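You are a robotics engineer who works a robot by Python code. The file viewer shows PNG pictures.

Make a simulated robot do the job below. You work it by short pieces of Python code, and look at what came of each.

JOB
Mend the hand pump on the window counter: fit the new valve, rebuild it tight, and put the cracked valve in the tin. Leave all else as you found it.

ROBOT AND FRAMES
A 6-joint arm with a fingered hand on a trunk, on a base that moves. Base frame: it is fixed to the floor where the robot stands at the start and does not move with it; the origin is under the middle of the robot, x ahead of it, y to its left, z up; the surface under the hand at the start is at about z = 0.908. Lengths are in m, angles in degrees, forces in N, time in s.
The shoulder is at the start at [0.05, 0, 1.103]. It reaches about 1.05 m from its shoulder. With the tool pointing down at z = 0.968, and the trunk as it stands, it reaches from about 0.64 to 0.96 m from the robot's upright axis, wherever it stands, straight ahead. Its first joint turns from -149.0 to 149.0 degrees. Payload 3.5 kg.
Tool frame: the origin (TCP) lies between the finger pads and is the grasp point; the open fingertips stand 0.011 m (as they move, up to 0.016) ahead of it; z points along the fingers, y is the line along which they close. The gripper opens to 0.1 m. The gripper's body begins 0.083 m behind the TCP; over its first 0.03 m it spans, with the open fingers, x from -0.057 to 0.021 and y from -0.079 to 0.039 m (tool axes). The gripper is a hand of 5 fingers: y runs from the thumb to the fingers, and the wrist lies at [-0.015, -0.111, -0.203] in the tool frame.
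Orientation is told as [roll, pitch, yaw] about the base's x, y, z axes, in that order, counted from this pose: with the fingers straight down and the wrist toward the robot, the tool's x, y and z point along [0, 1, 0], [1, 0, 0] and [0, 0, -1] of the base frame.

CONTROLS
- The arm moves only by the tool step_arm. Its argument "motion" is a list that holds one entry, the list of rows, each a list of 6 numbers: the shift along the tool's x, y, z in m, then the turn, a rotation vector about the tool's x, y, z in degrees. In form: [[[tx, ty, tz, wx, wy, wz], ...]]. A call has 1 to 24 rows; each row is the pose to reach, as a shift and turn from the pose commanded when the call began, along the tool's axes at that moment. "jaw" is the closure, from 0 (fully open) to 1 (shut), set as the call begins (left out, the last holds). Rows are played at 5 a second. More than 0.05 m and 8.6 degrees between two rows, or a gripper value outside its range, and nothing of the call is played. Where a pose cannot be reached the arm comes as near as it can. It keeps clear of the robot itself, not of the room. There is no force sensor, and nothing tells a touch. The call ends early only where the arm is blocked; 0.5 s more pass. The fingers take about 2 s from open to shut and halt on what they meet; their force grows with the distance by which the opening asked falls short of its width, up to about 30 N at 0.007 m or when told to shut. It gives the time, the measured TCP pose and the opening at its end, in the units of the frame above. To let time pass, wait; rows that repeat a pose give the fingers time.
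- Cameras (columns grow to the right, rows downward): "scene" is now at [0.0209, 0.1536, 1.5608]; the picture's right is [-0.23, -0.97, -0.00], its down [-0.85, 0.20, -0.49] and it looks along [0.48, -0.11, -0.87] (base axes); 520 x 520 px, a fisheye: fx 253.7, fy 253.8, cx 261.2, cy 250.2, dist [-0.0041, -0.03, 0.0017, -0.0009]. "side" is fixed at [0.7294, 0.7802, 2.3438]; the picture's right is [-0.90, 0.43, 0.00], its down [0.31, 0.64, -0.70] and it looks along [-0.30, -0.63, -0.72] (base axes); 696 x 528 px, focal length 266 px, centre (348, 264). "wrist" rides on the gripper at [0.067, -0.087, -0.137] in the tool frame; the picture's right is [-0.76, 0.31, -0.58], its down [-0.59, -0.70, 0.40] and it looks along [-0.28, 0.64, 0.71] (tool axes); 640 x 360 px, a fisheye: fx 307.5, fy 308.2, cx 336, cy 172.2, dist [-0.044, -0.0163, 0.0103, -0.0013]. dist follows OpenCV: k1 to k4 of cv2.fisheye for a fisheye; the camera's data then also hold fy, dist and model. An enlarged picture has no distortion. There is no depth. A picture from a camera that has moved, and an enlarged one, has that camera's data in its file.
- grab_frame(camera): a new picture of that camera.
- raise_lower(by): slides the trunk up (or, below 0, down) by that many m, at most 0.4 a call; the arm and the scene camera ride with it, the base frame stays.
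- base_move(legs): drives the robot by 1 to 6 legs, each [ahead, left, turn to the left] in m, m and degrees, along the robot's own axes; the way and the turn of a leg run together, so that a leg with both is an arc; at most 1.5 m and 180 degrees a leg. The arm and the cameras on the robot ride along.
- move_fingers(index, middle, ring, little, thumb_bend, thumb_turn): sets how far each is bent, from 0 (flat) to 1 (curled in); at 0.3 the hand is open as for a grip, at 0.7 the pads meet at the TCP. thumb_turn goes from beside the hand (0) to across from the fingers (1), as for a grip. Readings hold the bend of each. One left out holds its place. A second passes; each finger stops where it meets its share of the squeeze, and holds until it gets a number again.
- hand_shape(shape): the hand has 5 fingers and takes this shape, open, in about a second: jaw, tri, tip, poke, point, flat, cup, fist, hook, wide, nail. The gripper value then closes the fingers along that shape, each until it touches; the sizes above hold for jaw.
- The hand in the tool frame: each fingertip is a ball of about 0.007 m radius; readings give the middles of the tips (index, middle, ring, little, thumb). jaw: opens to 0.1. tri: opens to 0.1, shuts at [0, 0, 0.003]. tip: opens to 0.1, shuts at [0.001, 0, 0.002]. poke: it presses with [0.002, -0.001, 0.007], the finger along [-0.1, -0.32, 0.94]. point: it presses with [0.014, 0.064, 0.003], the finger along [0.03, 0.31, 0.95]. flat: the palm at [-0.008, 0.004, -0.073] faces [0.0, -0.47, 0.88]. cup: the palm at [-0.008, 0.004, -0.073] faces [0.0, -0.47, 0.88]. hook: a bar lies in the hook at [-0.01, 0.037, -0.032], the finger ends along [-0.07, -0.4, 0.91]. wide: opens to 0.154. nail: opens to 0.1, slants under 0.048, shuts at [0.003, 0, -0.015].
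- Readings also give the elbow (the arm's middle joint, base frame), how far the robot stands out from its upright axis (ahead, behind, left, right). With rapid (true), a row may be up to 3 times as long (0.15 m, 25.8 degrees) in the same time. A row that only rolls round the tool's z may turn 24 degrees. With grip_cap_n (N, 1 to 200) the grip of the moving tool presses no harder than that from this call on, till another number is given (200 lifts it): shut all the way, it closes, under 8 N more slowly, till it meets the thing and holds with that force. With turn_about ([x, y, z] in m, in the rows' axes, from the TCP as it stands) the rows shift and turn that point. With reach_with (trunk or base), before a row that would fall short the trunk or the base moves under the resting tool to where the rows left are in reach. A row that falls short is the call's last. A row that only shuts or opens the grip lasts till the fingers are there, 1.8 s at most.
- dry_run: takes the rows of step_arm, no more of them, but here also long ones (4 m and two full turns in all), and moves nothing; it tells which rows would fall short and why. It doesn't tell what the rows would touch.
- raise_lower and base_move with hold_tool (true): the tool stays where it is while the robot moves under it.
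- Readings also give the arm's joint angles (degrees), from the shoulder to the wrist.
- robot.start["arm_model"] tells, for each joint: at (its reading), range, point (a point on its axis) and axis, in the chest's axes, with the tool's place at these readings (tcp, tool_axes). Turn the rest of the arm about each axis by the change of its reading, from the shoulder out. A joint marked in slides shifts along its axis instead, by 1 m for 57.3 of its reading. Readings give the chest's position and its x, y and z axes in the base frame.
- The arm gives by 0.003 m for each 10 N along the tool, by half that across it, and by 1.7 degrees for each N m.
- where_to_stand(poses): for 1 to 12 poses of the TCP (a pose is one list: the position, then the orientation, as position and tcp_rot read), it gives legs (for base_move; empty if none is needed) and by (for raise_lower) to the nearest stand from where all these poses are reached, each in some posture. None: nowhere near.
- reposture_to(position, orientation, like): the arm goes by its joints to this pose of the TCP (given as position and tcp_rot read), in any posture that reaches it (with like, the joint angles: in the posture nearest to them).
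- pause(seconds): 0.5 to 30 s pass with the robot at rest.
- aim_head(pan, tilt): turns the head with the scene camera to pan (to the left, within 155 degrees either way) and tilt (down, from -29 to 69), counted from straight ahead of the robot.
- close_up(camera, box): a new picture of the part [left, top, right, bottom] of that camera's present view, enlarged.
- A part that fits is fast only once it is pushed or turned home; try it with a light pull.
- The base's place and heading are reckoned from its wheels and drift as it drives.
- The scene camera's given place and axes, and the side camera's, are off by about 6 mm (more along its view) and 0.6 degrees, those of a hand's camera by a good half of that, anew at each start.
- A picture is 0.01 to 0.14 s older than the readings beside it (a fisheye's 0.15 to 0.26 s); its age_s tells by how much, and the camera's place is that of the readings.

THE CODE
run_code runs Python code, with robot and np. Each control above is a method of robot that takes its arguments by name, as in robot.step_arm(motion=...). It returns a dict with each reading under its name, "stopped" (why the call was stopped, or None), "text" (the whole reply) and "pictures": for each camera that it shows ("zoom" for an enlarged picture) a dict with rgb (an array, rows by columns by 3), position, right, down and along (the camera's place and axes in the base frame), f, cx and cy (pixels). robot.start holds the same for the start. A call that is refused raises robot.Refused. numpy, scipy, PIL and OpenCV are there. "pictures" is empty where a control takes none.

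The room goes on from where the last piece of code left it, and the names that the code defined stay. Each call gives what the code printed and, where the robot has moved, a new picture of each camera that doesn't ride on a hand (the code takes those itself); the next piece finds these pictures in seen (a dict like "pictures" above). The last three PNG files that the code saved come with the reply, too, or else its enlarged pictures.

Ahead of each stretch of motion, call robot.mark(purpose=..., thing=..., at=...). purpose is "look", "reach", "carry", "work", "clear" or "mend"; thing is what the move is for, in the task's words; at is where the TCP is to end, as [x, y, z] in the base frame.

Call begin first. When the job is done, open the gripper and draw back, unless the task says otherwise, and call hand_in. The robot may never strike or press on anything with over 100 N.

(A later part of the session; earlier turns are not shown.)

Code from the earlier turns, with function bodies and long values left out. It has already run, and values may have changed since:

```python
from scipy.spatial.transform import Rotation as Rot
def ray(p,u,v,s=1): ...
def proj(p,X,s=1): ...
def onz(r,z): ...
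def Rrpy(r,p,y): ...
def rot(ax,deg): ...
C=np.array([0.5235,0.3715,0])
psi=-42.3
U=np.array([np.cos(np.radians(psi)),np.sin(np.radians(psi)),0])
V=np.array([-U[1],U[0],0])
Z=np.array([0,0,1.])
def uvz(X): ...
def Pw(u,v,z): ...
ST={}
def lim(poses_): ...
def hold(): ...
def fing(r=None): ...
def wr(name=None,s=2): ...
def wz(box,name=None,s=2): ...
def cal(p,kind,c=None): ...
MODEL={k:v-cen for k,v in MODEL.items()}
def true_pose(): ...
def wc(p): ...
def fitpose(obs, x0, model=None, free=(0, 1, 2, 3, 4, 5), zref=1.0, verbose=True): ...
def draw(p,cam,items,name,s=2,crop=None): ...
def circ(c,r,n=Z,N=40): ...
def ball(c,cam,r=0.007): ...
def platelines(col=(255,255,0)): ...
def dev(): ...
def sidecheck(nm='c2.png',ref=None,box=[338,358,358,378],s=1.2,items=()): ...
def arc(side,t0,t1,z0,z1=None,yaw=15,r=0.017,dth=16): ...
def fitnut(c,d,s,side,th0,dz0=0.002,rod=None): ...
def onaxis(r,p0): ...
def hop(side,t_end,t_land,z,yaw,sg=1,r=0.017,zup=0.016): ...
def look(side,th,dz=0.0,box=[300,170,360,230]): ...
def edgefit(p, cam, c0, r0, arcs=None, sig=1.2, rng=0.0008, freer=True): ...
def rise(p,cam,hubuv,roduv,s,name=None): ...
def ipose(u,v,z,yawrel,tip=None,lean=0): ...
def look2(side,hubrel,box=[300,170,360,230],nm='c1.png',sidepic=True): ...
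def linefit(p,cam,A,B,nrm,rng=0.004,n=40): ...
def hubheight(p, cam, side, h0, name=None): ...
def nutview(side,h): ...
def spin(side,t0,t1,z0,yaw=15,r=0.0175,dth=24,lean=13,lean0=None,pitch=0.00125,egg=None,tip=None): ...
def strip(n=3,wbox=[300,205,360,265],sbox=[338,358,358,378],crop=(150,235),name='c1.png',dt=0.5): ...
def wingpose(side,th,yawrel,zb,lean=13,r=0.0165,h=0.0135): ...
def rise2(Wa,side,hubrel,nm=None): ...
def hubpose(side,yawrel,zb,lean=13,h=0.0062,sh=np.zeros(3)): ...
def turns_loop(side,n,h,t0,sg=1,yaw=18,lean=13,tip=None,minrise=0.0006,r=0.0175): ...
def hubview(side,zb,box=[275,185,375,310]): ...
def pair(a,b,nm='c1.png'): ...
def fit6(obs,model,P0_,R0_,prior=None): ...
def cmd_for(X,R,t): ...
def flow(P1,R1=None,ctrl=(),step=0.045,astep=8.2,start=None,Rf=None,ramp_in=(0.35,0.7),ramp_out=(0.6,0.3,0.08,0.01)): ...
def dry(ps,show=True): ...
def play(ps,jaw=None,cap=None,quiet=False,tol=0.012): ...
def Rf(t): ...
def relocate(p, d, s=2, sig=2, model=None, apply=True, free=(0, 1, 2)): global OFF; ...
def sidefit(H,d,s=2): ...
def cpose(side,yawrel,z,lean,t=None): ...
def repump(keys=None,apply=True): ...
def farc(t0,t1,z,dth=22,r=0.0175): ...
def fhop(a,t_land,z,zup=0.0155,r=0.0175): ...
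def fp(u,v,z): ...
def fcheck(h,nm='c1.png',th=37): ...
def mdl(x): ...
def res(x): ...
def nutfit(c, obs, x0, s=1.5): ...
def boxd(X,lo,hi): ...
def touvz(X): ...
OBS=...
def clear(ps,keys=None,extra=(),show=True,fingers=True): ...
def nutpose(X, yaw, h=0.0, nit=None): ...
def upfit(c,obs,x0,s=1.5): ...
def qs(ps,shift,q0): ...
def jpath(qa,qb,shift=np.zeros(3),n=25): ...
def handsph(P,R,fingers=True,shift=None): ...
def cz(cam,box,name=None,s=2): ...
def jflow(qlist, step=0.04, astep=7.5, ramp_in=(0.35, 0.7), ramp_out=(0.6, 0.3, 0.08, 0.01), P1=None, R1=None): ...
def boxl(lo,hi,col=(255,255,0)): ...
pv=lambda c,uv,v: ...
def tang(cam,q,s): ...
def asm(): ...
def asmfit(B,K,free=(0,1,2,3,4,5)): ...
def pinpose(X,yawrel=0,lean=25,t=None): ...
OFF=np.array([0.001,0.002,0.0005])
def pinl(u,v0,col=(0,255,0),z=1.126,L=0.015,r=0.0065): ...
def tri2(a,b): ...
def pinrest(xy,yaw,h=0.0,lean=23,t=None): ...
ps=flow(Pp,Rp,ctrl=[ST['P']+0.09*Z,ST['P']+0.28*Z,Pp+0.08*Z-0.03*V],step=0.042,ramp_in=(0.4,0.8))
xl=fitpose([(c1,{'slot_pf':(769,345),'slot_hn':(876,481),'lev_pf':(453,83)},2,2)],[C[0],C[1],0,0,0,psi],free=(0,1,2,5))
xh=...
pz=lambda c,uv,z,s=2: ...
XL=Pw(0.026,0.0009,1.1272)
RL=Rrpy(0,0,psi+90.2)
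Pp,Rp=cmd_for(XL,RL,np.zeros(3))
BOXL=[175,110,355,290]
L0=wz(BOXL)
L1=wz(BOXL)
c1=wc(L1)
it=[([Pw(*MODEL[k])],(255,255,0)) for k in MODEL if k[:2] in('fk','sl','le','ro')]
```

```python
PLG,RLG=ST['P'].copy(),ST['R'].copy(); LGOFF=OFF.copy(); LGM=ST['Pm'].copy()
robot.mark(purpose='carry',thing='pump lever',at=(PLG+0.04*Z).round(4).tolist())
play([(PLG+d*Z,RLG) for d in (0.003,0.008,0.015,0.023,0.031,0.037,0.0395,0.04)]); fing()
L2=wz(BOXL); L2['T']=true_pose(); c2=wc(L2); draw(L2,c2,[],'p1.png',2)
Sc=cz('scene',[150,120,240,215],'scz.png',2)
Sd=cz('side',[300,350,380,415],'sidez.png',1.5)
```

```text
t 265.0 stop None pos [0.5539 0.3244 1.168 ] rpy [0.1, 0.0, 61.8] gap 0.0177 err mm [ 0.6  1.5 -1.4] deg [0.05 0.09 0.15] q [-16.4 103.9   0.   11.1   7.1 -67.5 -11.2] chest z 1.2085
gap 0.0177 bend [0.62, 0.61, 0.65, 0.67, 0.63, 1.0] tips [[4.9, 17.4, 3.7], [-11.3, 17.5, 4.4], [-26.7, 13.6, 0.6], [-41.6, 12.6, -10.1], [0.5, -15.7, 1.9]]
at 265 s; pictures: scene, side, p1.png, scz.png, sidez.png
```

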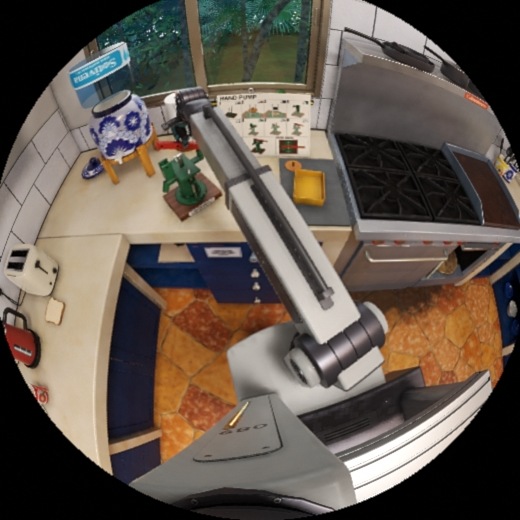

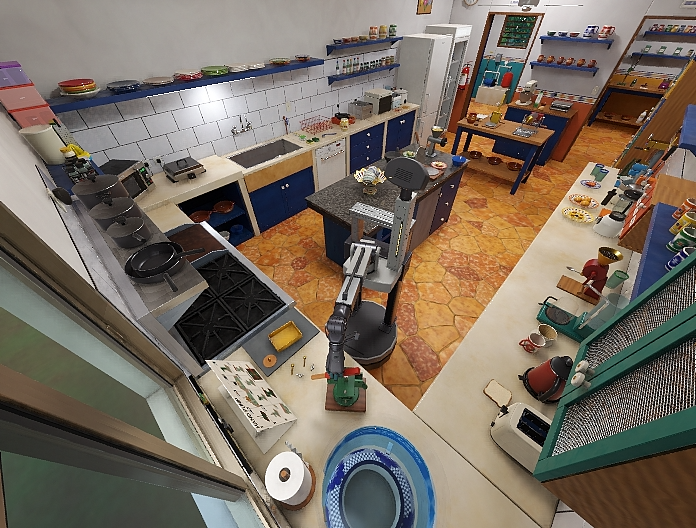

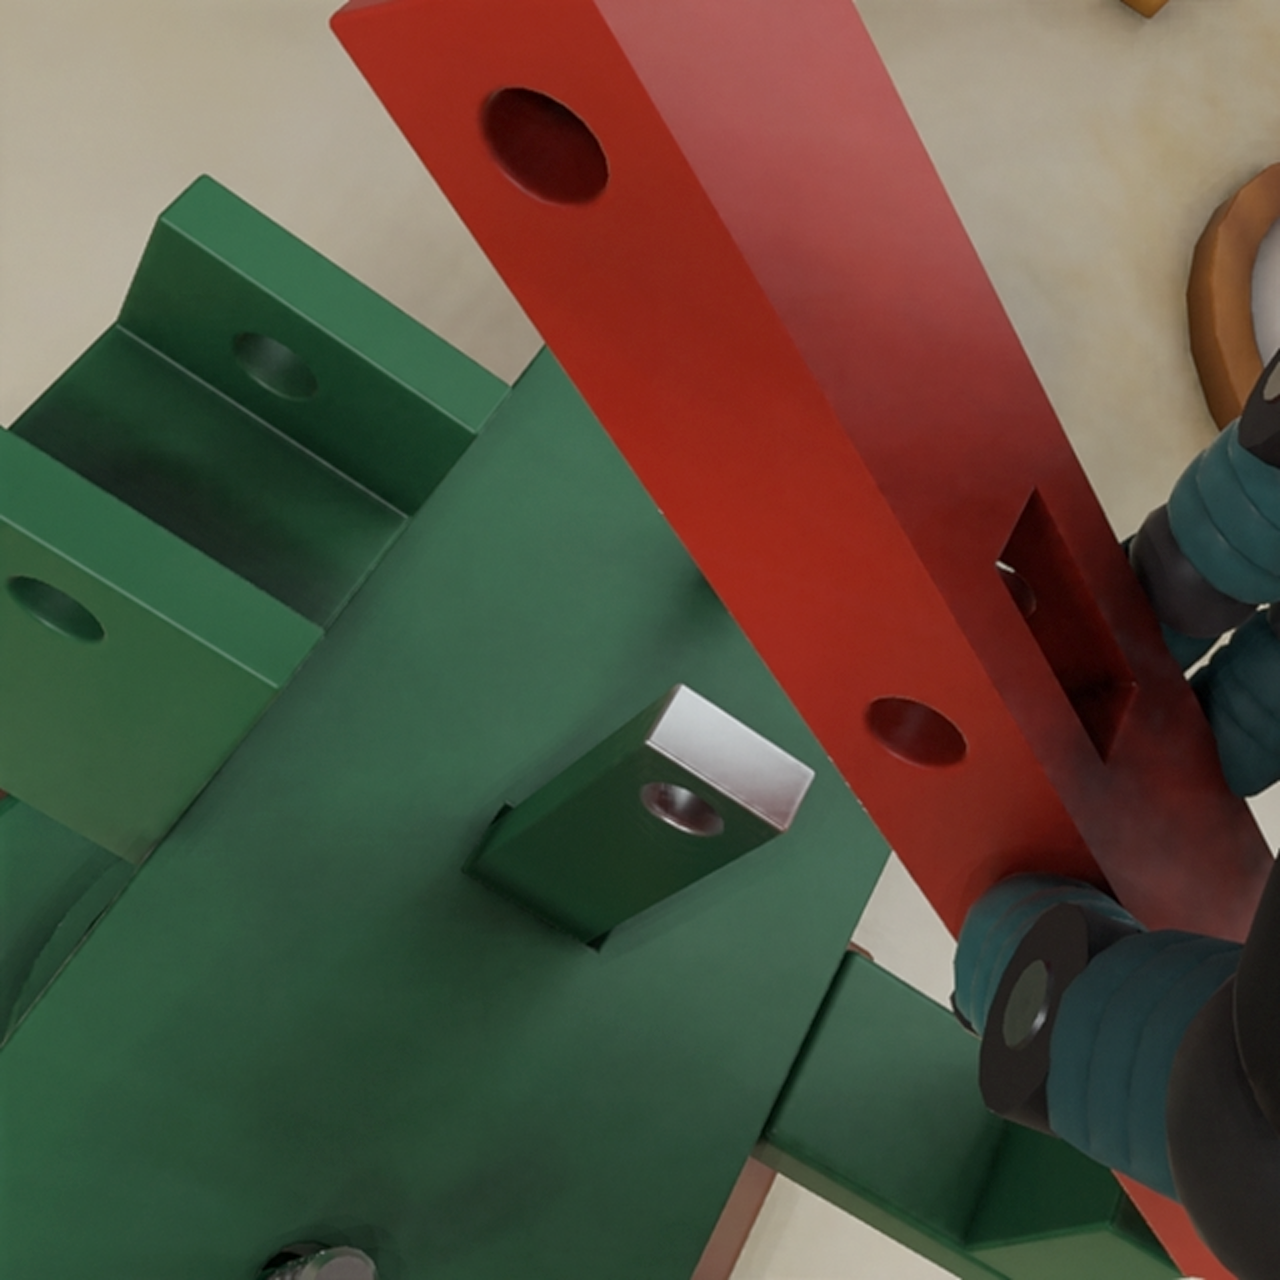

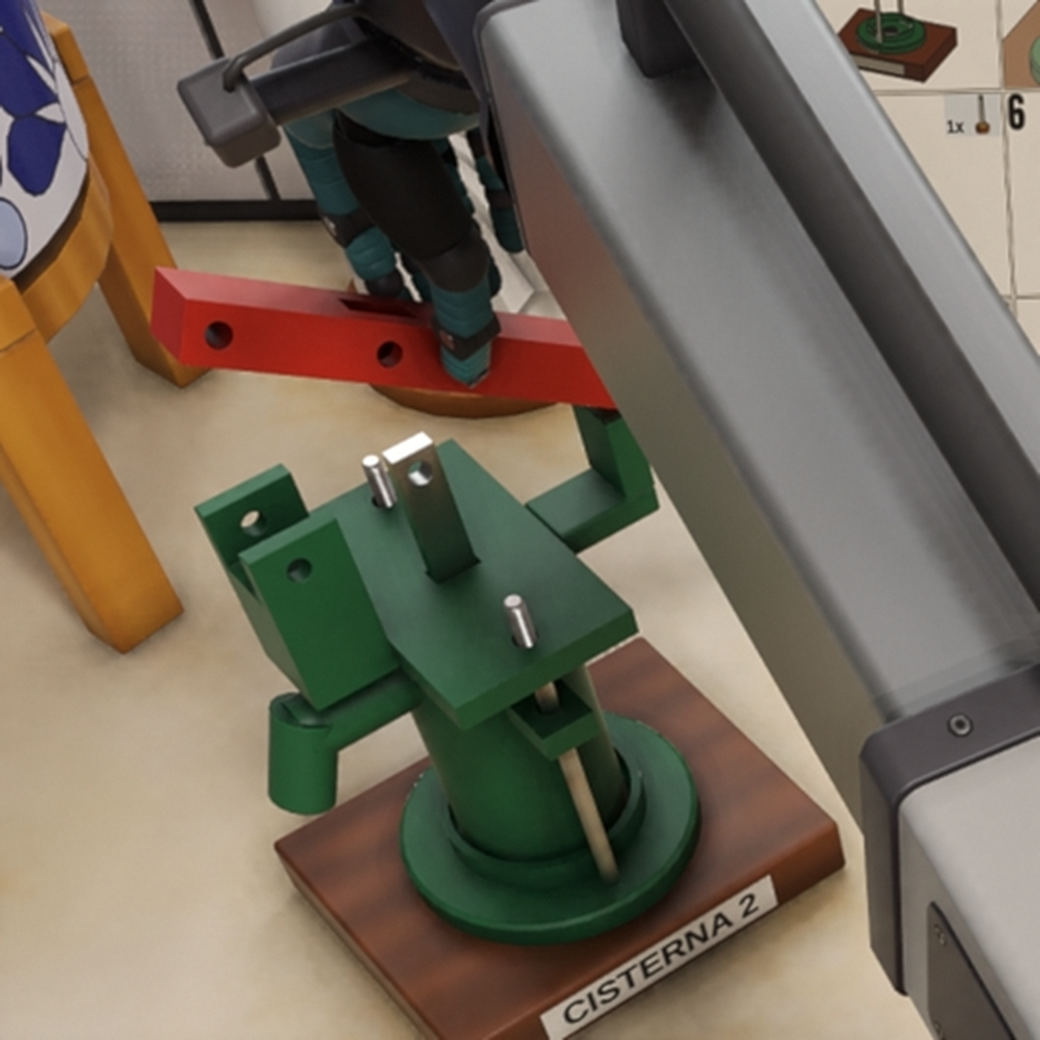

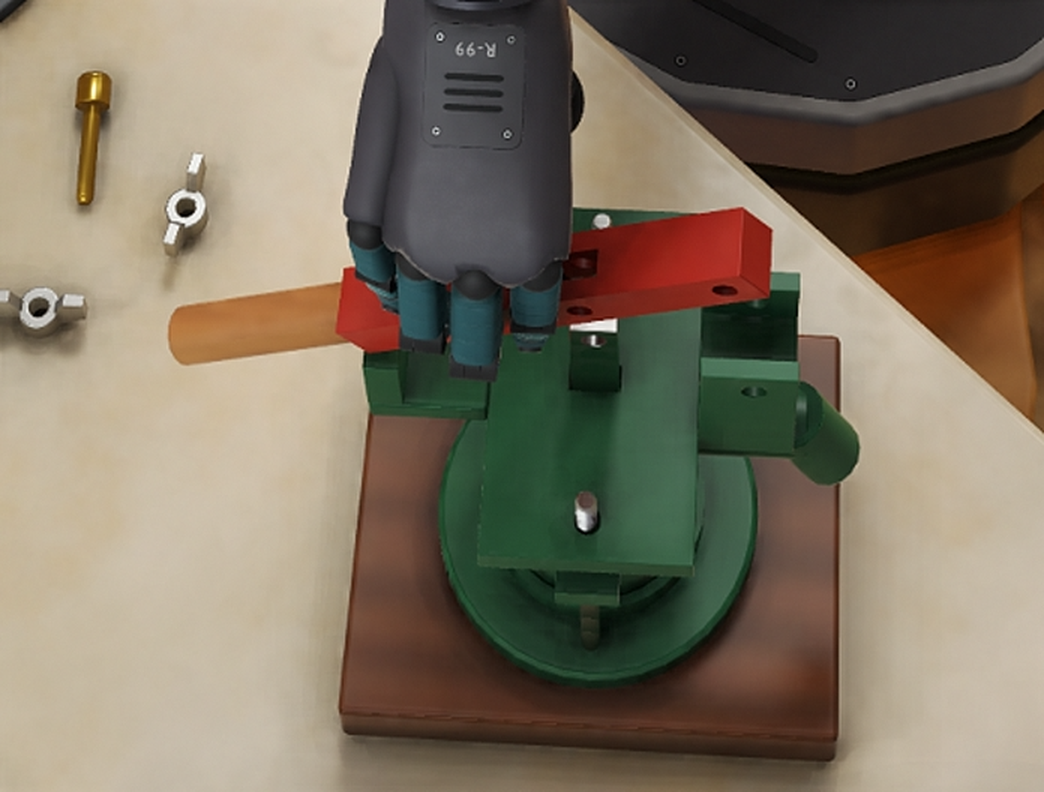

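```python
MODEL.update({k:np.array(v) for k,v in {'levb_pn':(-0.0715,-0.0117,1.1142),'lh_piv':(-0.0600,-0.0117,1.126),'lh_rod':(0.0,-0.0117,1.126)}.items()})
def partfit(c,d,P0_,R0_,s=2,zref=1.126,uref=0.0):
    m={k:MODEL[k]-[uref,0,zref] for k in d}; return fit6([(c,d,s,2)],m,P0_,R0_)
RP=lambda:np.array([U,V,Z]).T
def show(Pq,Rq):
    print('uvz',(uvz(Pq)*1000).round(1),'rot about u,v,z',(Rot.from_matrix(RP().T@Rq).as_rotvec(degrees=True)).round(2))
dl={'levb_pn':(331,20),'lh_piv':(544,146),'lh_rod':(916,732),'slot_pf':(1036,487),'slot_pn':(997,564),'slot_hf':(1138,684),'slot_hn':(1106,765)}
Pl,Rl=partfit(c2,dl,Pw(0,0,1.18),RP()@rot([0,1,0],30)); show(Pl,Rl)
play(hold(),jaw=1.0,cap=200); fing()
play([(PLG+d*Z,RLG) for d in (0.043,0.048,0.052,0.0538,0.054)]); fing()
L3=wz(BOXL); L3['T']=true_pose(); c3=wc(L3); draw(L3,c3,[],'p1.png',2)
Sc=cz('scene',[150,120,240,215],'scz.png',2)
```

```text
rms 0.97
uvz [   2.8    3.3 1174. ] rot about u,v,z [-1.57 29.88 -3.32]
t 265.7 stop None pos [0.554  0.3241 1.1681] rpy [0.0, 0.0, 61.8] gap 0.015 err mm [ 0.7  1.2 -1.3] deg [ 0.   -0.    0.15] q [-16.4 103.9   0.   11.1   7.  -67.6 -11.2] chest z 1.2085
gap 0.015 bend [0.63, 0.6, 0.69, 0.68, 0.65, 1.0] tips [[11.9, 16.7, 4.5], [-9.9, 19.1, 4.5], [-27.3, 9.4, -0.9], [-42.0, 10.8, -11.0], [-2.3, -15.4, 1.6]]
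t 267.0 stop None pos [0.5528 0.3236 1.1826] rpy [-0.2, 0.0, 62.0] gap 0.013 err mm [-0.5  0.7 -0.8] deg [-0.09 -0.18  0.35] q [-16.4 105.1   0.   11.3   6.8 -68.6 -11.2] chest z 1.2085
gap 0.013 bend [0.61, 0.64, 0.72, 0.67, 0.64, 1.0] tips [[8.8, 18.0, 4.0], [-12.4, 16.2, 2.9], [-27.2, 5.0, -1.9], [-41.7, 12.8, -9.8], [1.1, -14.4, 1.8]]
at 267 s; pictures: scene, side, p1.png, scz.png
```

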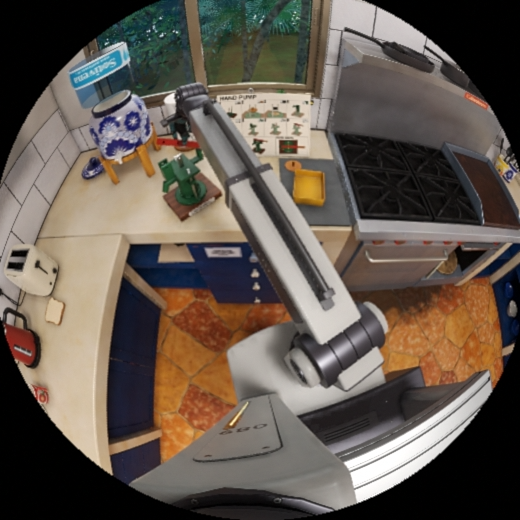

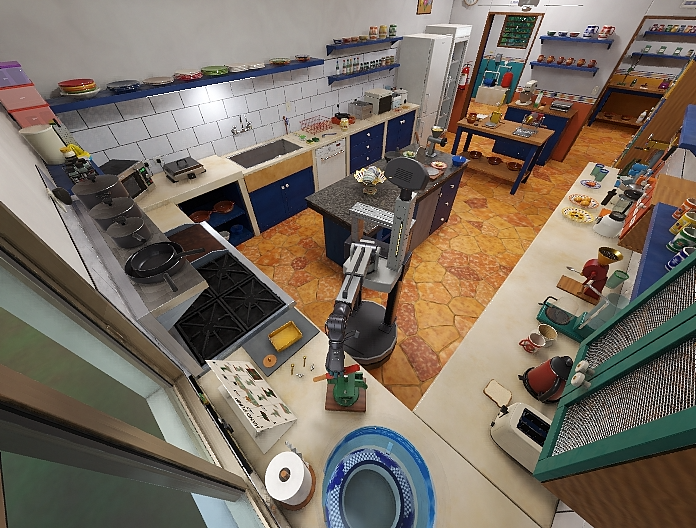

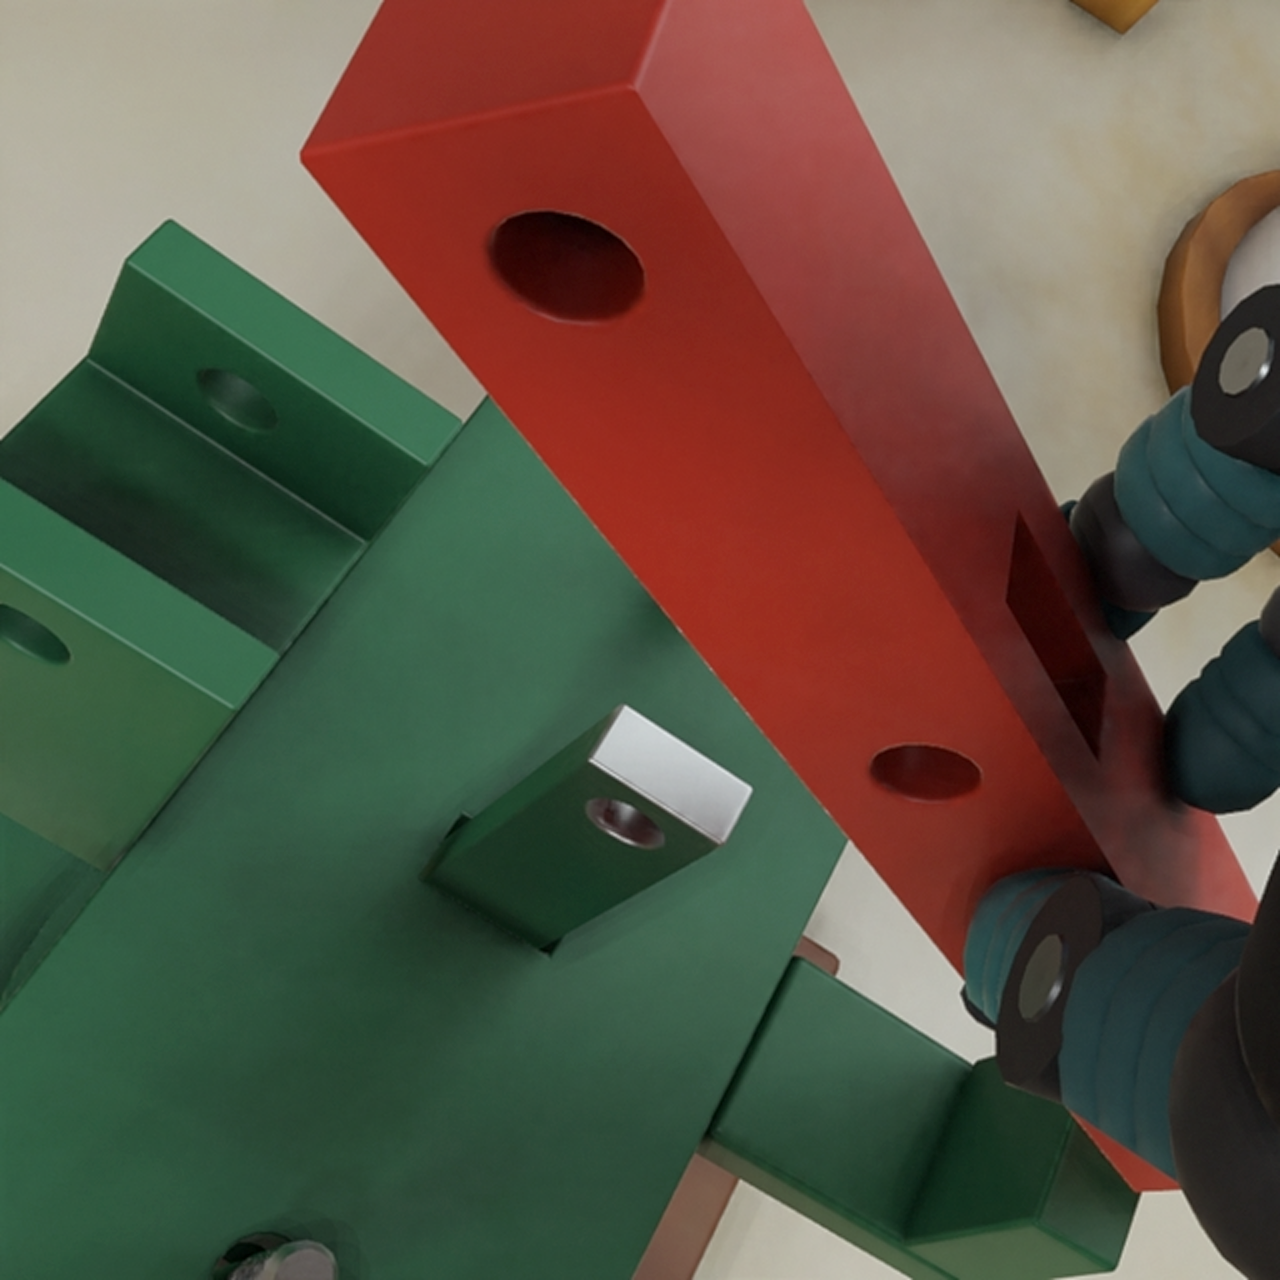

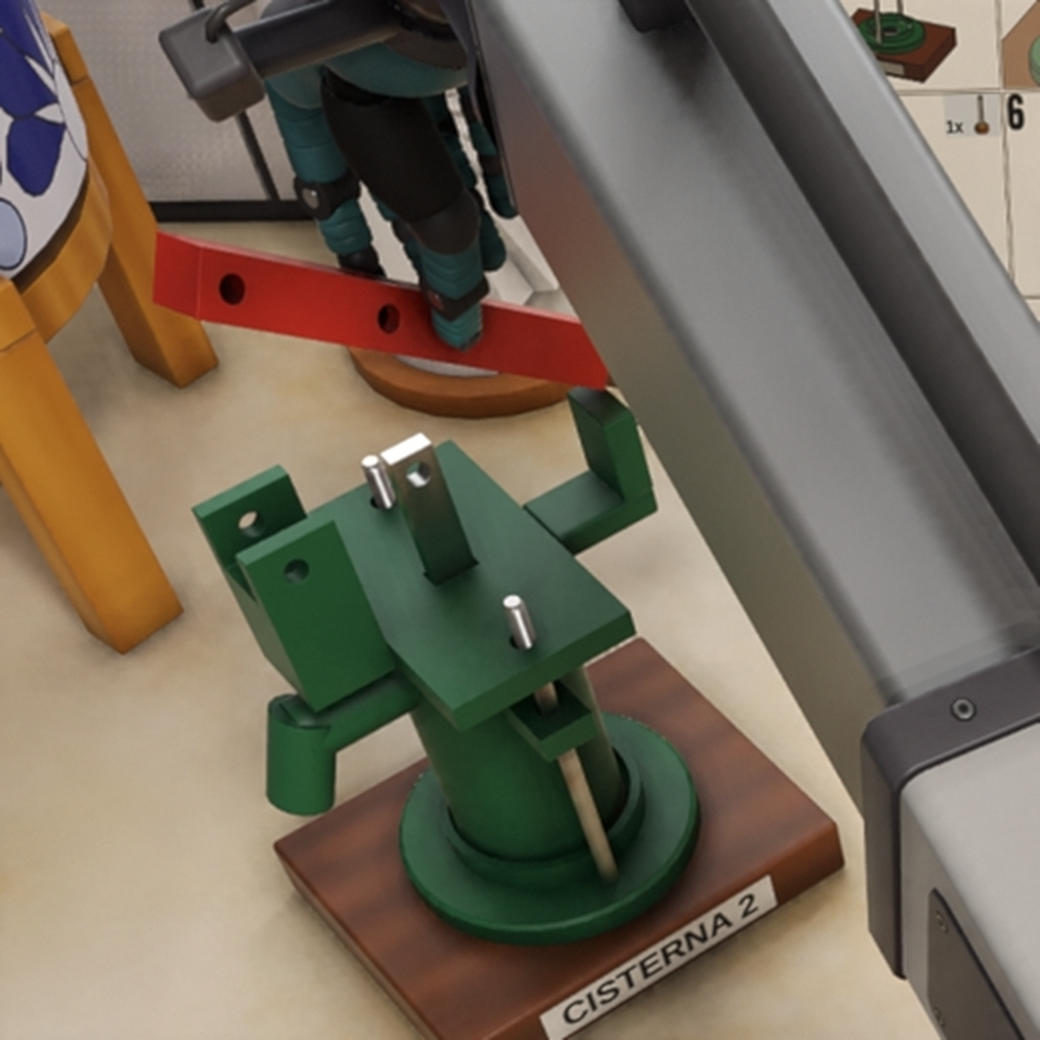

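```python
dl={'levb_pn':(301,156),'lev_pn':(637,88),'lh_piv':(565,266),'lh_rod':(925,772),'slot_pf':(1019,509),'slot_pn':(1006,600),'slot_hf':(1107,677),'slot_hn':(1099,761)}
Pl,Rl=partfit(c3,dl,Pw(0,0,1.18),RP()@rot([0,1,0],30)); show(Pl,Rl)
P,R=true_pose()
for i,t in enumerate(ST['r']['fingertips']): print(i,'in lever frame',(Rl.T@(P+R@np.array(t)-Pl)*1000).round(1))
for nm,q in (('red end',(0.099,0,-0.0117)),('handle end',(0.18,0,-0.01)),('fork end',(-0.0715,0,-0.0117))): print(nm,(uvz(Pl+Rl@np.array(q))*1000).round(1))
print('axis in tool',(R.T@Rl).round(2))
Sd=cz('side',[300,350,380,415],'sidez.png',2)
```

```text
rms 1.04
uvz [   2.2    0.5 1187.1] rot about u,v,z [-10.81  35.74   8.41]
0 in lever frame [19.3 16.3  4.6]
1 in lever frame [35.5 10.4 17.1]
2 in lever frame [43.6 -3.9 26.9]
3 in lever frame [51.1 -0.1 43.1]
4 in lever frame [ 21.7 -17.    3.7]
red end [  75.     5.8 1119.2]
handle end [ 141.    12.6 1072.6]
fork end [ -61.7   -7.8 1220.1]
axis in tool [[-0.8   0.19 -0.57]
 [ 0.08  0.97  0.22]
 [ 0.59  0.13 -0.79]]
at 267 s; pictures: sidez.png
```

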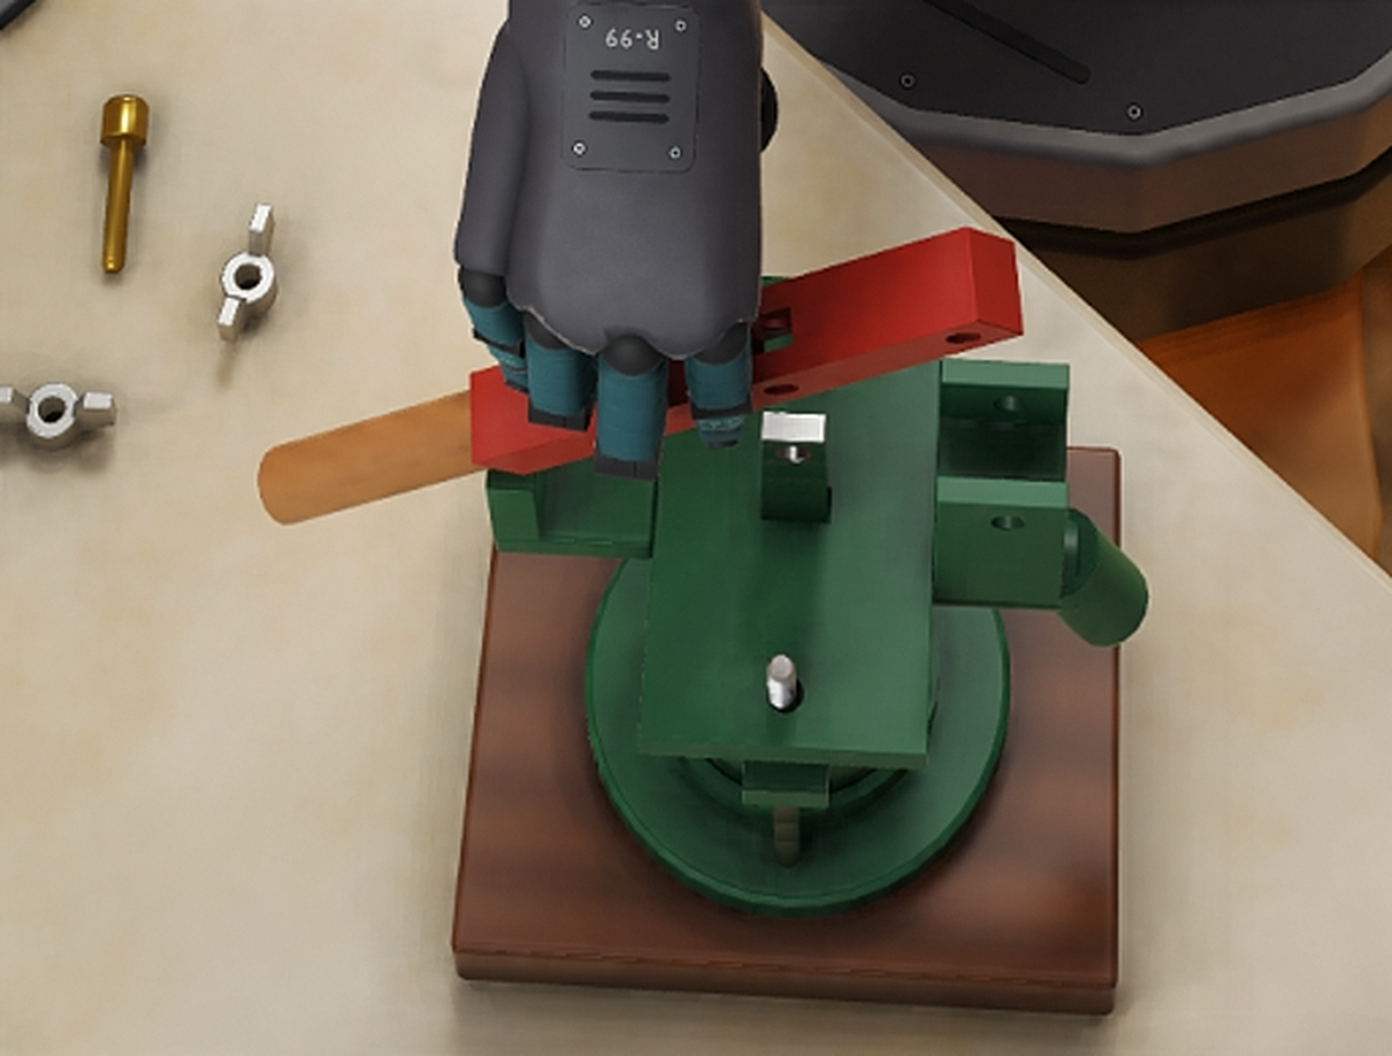

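```python
tips=np.array(ST['r']['fingertips']); tp=(tips[0]+tips[4])/2
P,R=true_pose(); Xp=P+R@tp; ax=Rl[:,1]
def lean_about(a,up=0.0): 
    Rn=Rot.from_rotvec(np.radians(-a)*ax).as_matrix()@ST['R']; return cmd_for(Xp+up*Z,Rn,tp)
ps=[lean_about(a,a/38*0.004) for a in (2,6,11,17,23,29,33.5,36.5,37.8,38)]
o=clear(ps,keys=[k for k in OBS if k!='lever'],fingers=0.018); print(lim(ps),dry(ps))
robot.mark(purpose='mend',thing='pump lever',at=ps[-1][0].round(4).tolist())
play(ps); fing()
L4=wz([160,20,420,280]); L4['T']=true_pose(); c4=wc(L4); draw(L4,c4,[],'p1.png',2)
Sd=cz('side',[300,340,380,405],'sidez.png',2)
Sc=cz('scene',[140,110,240,215],'scz.png',2)
```

```text
{'stop': (57, 0, 11), 'prod': (40, 0, 20)}
every row is in reach
([], array([-26.4, 102.9,   0. ,   8.6, -28.6, -68.2, -13.2]), array([-17. , 105.4,   0. ,  11.1,   5.1, -55.5, -11.1])) True
t 269.5 stop None pos [0.5509 0.3237 1.1896] rpy [-37.3, -4.9, 68.7] gap 0.0117 err mm [-0.1 -0.3 -0. ] deg [-0.2   0.14  0.16] q [-26.3 102.9   0.    8.6 -28.3 -55.5 -13.2] chest z 1.2085
gap 0.0117 bend [0.57, 0.73, 0.72, 0.67, 0.66, 0.98] tips [[-0.2, 22.5, 4.2], [-9.3, 3.5, -0.8], [-27.2, 5.0, -1.9], [-41.7, 12.8, -9.8], [7.1, -9.5, 1.2]]
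at 269 s; pictures: scene, side, p1.png, sidez.png, scz.png
```

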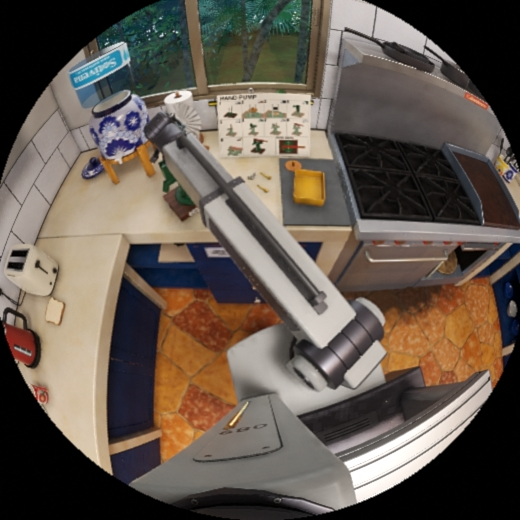

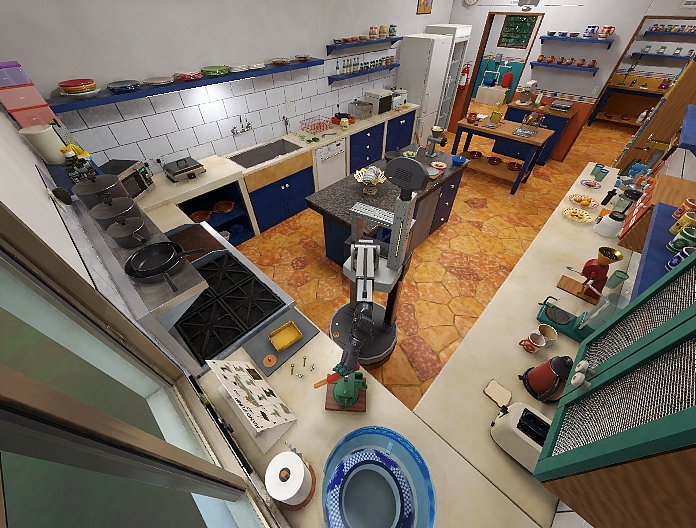

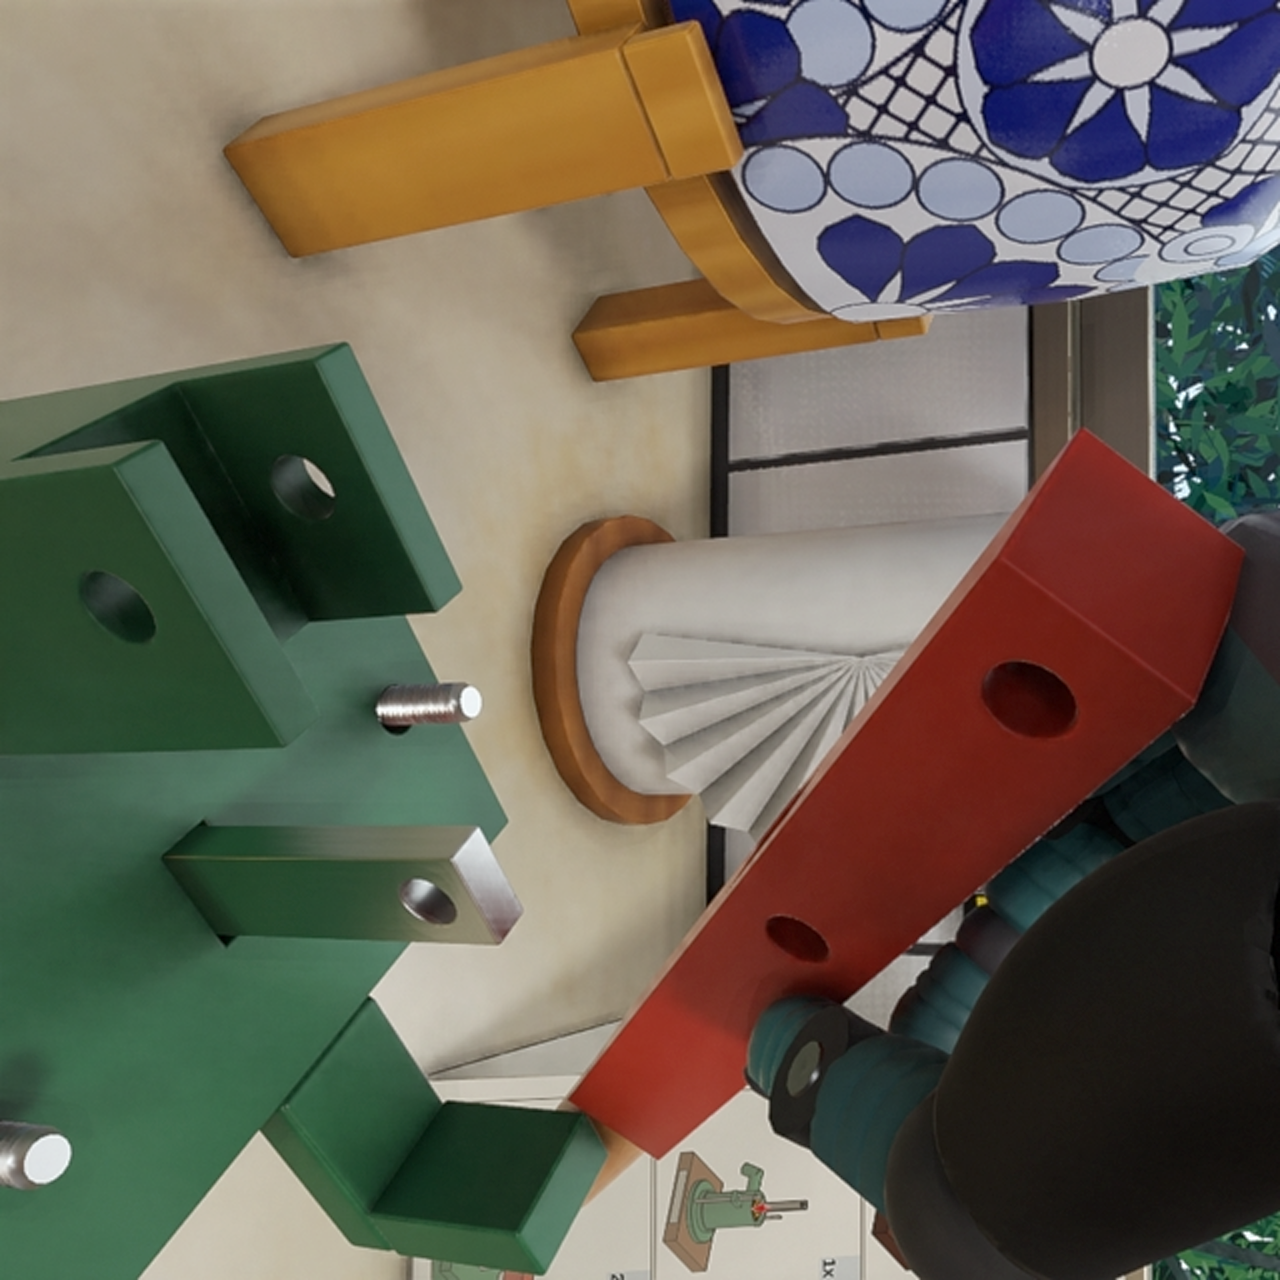

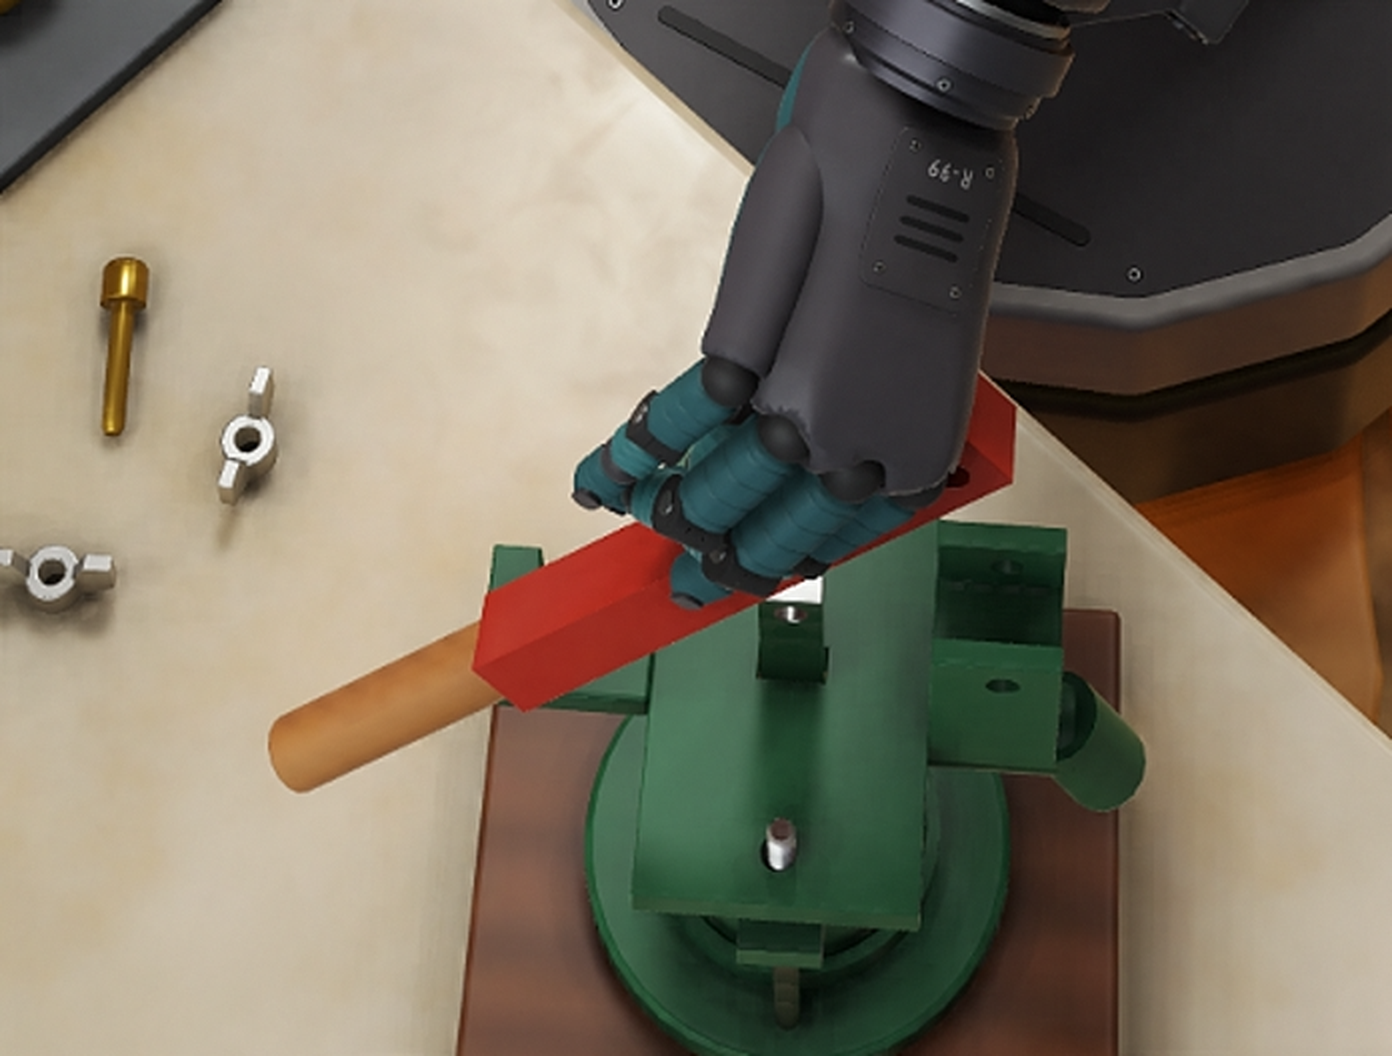

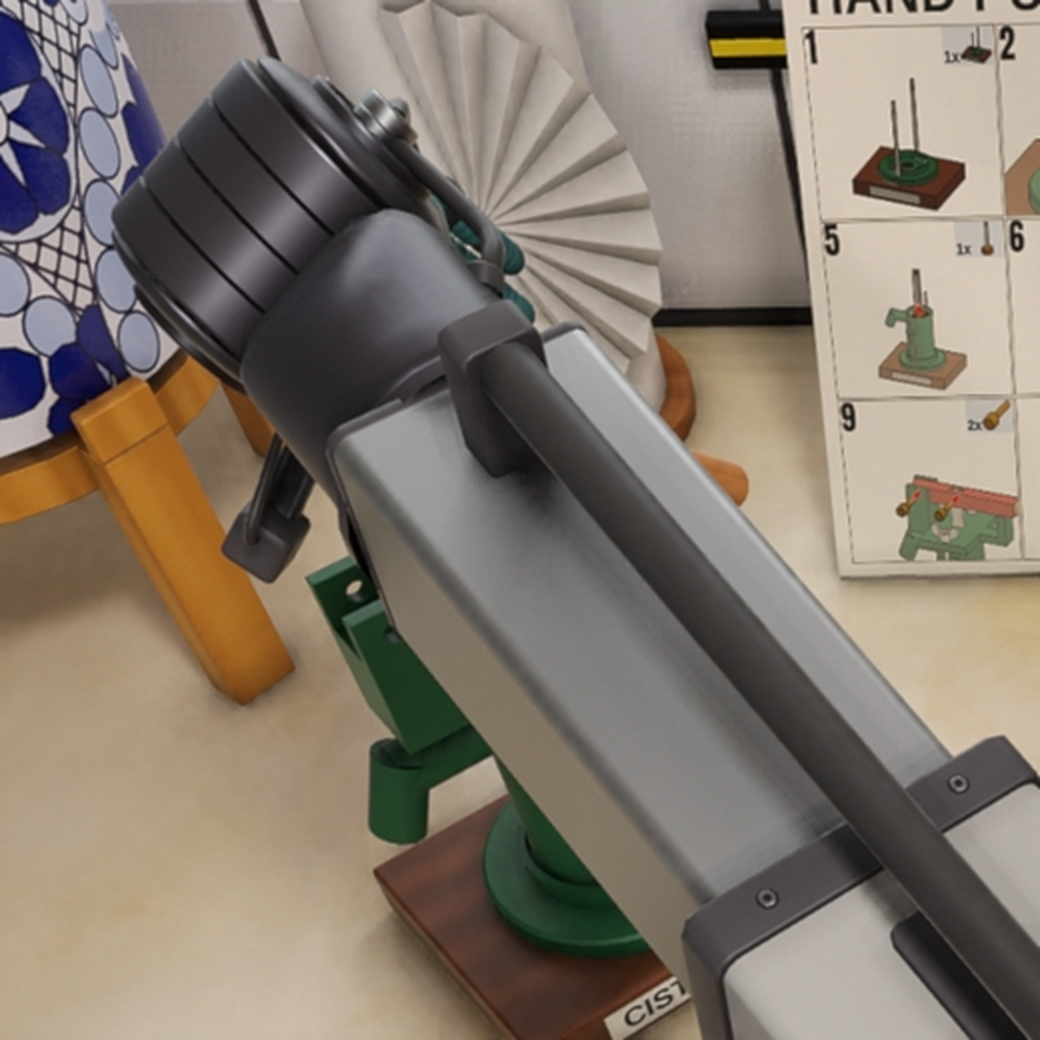

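```python
MODEL.update({k:np.array(v) for k,v in {'levb_pf':(-0.0715,0.0117,1.1142),'levb_hn':(0.0993,-0.0117,1.1142)}.items()})
dl={'levb_pn':(1002,553),'levb_pf':(1084,427),'lev_pn':(1195,703),'lev_pf':(1246,549),'lh_piv':(1029,699),'lh_rod':(798,938),'levb_hn':(568,1100),'lev_hn':(660,1158)}
Pl,Rl=partfit(c4,dl,Pl,Rl); show(Pl,Rl)
P,R=true_pose()
for i,t in enumerate(ST['r']['fingertips']): print(i,'in lever frame',(Rl.T@(P+R@np.array(t)-Pl)*1000).round(1))
for nm,q in (('red end',(0.099,0,-0.0117)),('handle end',(0.18,0,-0.01)),('fork end',(-0.0715,0,-0.0117))): print(nm,(uvz(Pl+Rl@np.array(q))*1000).round(1))
print('axis in tool',(R.T@Rl).round(2),'fork end top in tool',(R.T@(Pl+Rl@[-0.0715,0,0.011]-P)*1000).round(1))
cs=cal(Sd,'side')
def leverl(Pl,Rl,col=(255,255,0)):
    o=[]
    for z in (-0.0118,0.011): o.append((np.array([Pl+Rl@[u,v,z] for u,v in ((-0.0715,-0.0117),(0.0993,-0.0117),(0.0993,0.0117),(-0.0715,0.0117),(-0.0715,-0.0117))]),col))
    o.append((circ(Pl+Rl@[0.18,0,0],0.0105,Rl[:,0]),col)); return o
draw(Sd,cs,leverl(Pl,Rl),'sidez.png',2)
```

```text
rms 2.31
uvz [   0.7    6.3 1186.9] rot about u,v,z [ 8.36 42.83  6.97]
0 in lever frame [19.8 15.6 13.5]
1 in lever frame [16.3 -2.2 25.3]
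2 in lever frame [18.4  1.2 42.9]
3 in lever frame [13.3 10.7 57.6]
4 in lever frame [ 15.1 -16.9  10.3]
red end [  64.6   23.3 1112.4]
handle end [ 124.7   36.3 1059.6]
fork end [ -59.3   -4.3 1226.1]
axis in tool [[-0.18 -0.11 -0.98]
 [ 0.01  0.99 -0.11]
 [ 0.98 -0.03 -0.18]] fork end top in tool [ 20.2   6.3 -84.7]
at 269 s; pictures: sidez.png
```

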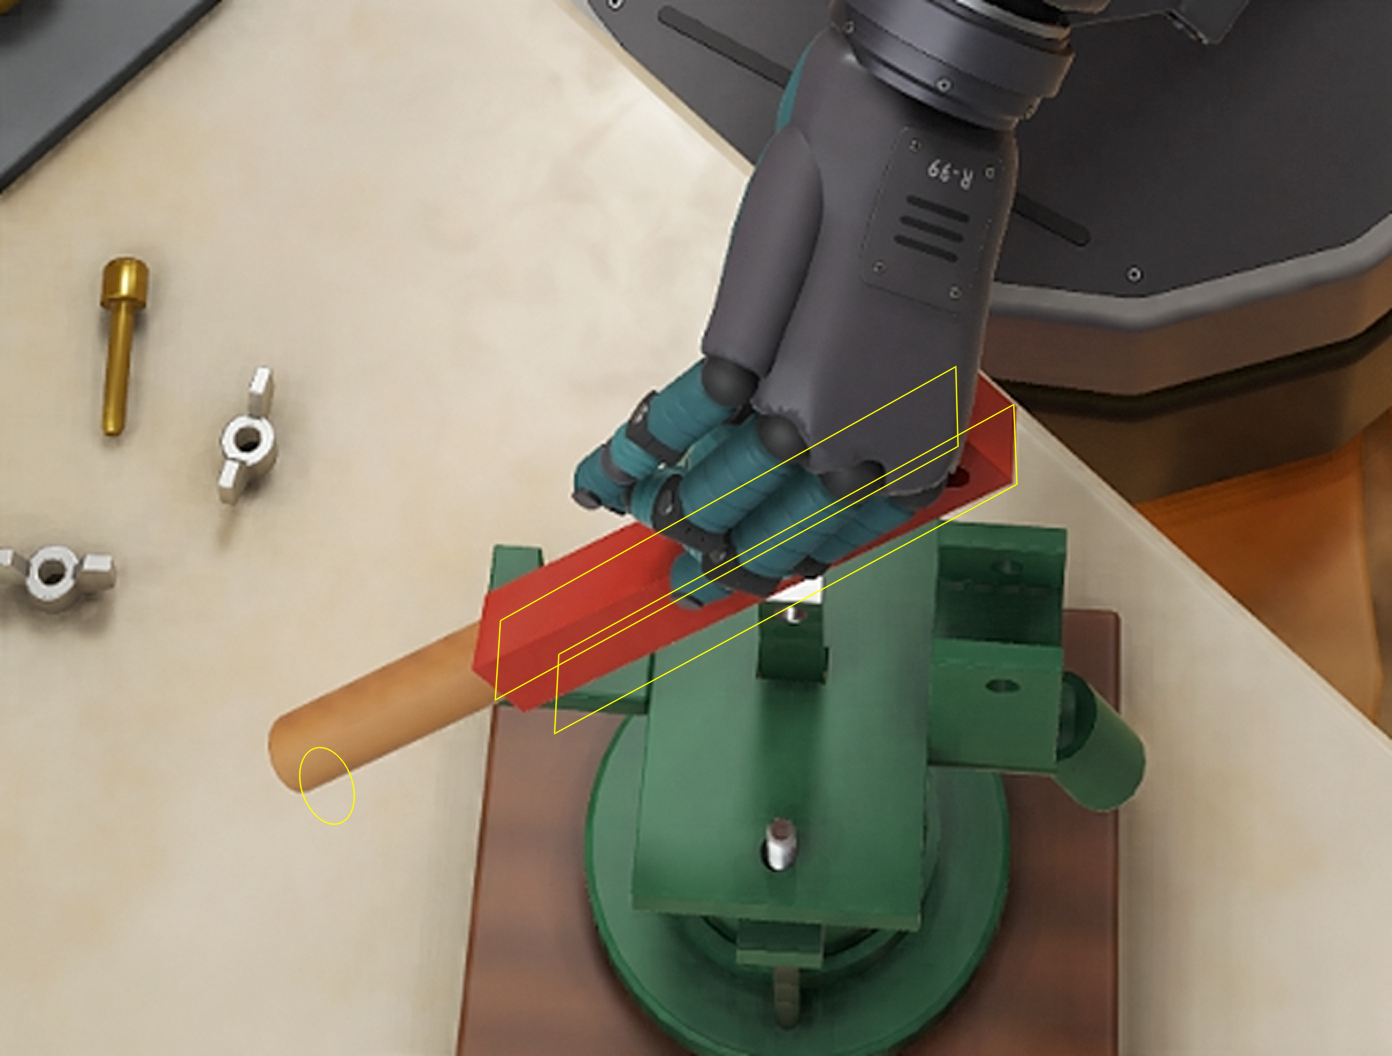

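```python
MODEL.update({k:np.array(v) for k,v in {'levb_hf':(0.0993,0.0117,1.1142),'lh_pivf':(-0.0600,0.0117,1.126)}.items()})
ds={'lev_hn':(485,597),'lev_hf':(472,667),'levb_hf':(525,711),'levb_pf':(1012,481),'levb_pn':(1015,406),'lh_pivf':(958,478)}
m={k:MODEL[k]-[0,0,1.126] for k in list(dl)+list(ds)}
Pl,Rl=fit6([(c4,dl,2,3),(cs,ds,2,2)],m,Pl,Rl); show(Pl,Rl)
for i,t in enumerate(ST['r']['fingertips']): print(i,'in lever frame',(Rl.T@(P+R@np.array(t)-Pl)*1000).round(1))
for nm,q in (('red end',(0.099,0,-0.0117)),('handle end',(0.18,0,-0.01)),('fork end',(-0.0715,0,-0.0117))): print(nm,(uvz(Pl+Rl@np.array(q))*1000).round(1))
print({k:(proj(c4,Pl+Rl@m[k],2)[0]-dl[k]).round(0).tolist() for k in dl})
draw(Sd,cs,leverl(Pl,Rl)+[(ball(P+R@np.array(t),cs),(255,0,255)) for t in ST['r']['fingertips']],'sidez.png',2)
L5=wz([270,180,370,280]); L5['T']=true_pose(); c5=wc(L5)
draw(L5,c5,leverl(Pl,Rl)+[(ball(P+R@np.array(t),c5),(255,0,255)) for t in np.array(ST['r']['fingertips'])[[0,4]]],'p1.png',2)
```

```text
rms 4.06
uvz [   1.8    3.9 1188.1] rot about u,v,z [11.49 41.76  4.15]
0 in lever frame [19.9 18.9  9.9]
1 in lever frame [17.1  1.9 23. ]
2 in lever frame [19.6  6.5 40.2]
3 in lever frame [14.6 16.8 54.4]
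4 in lever frame [ 16.  -13.8   9. ]
red end [  67.7   19.1 1114.8]
handle end [ 129.2   29.8 1063.1]
fork end [ -59.2   -3.9 1226.3]
{'levb_pn': [-12.0, -11.0], 'levb_pf': [-3.0, 6.0], 'lev_pn': [0.0, -1.0], 'lev_pf': [6.0, 19.0], 'lh_piv': [1.0, -1.0], 'lh_rod': [5.0, 15.0], 'levb_hn': [2.0, 23.0], 'lev_hn': [2.0, 33.0]}
at 269 s; pictures: sidez.png, p1.png
```

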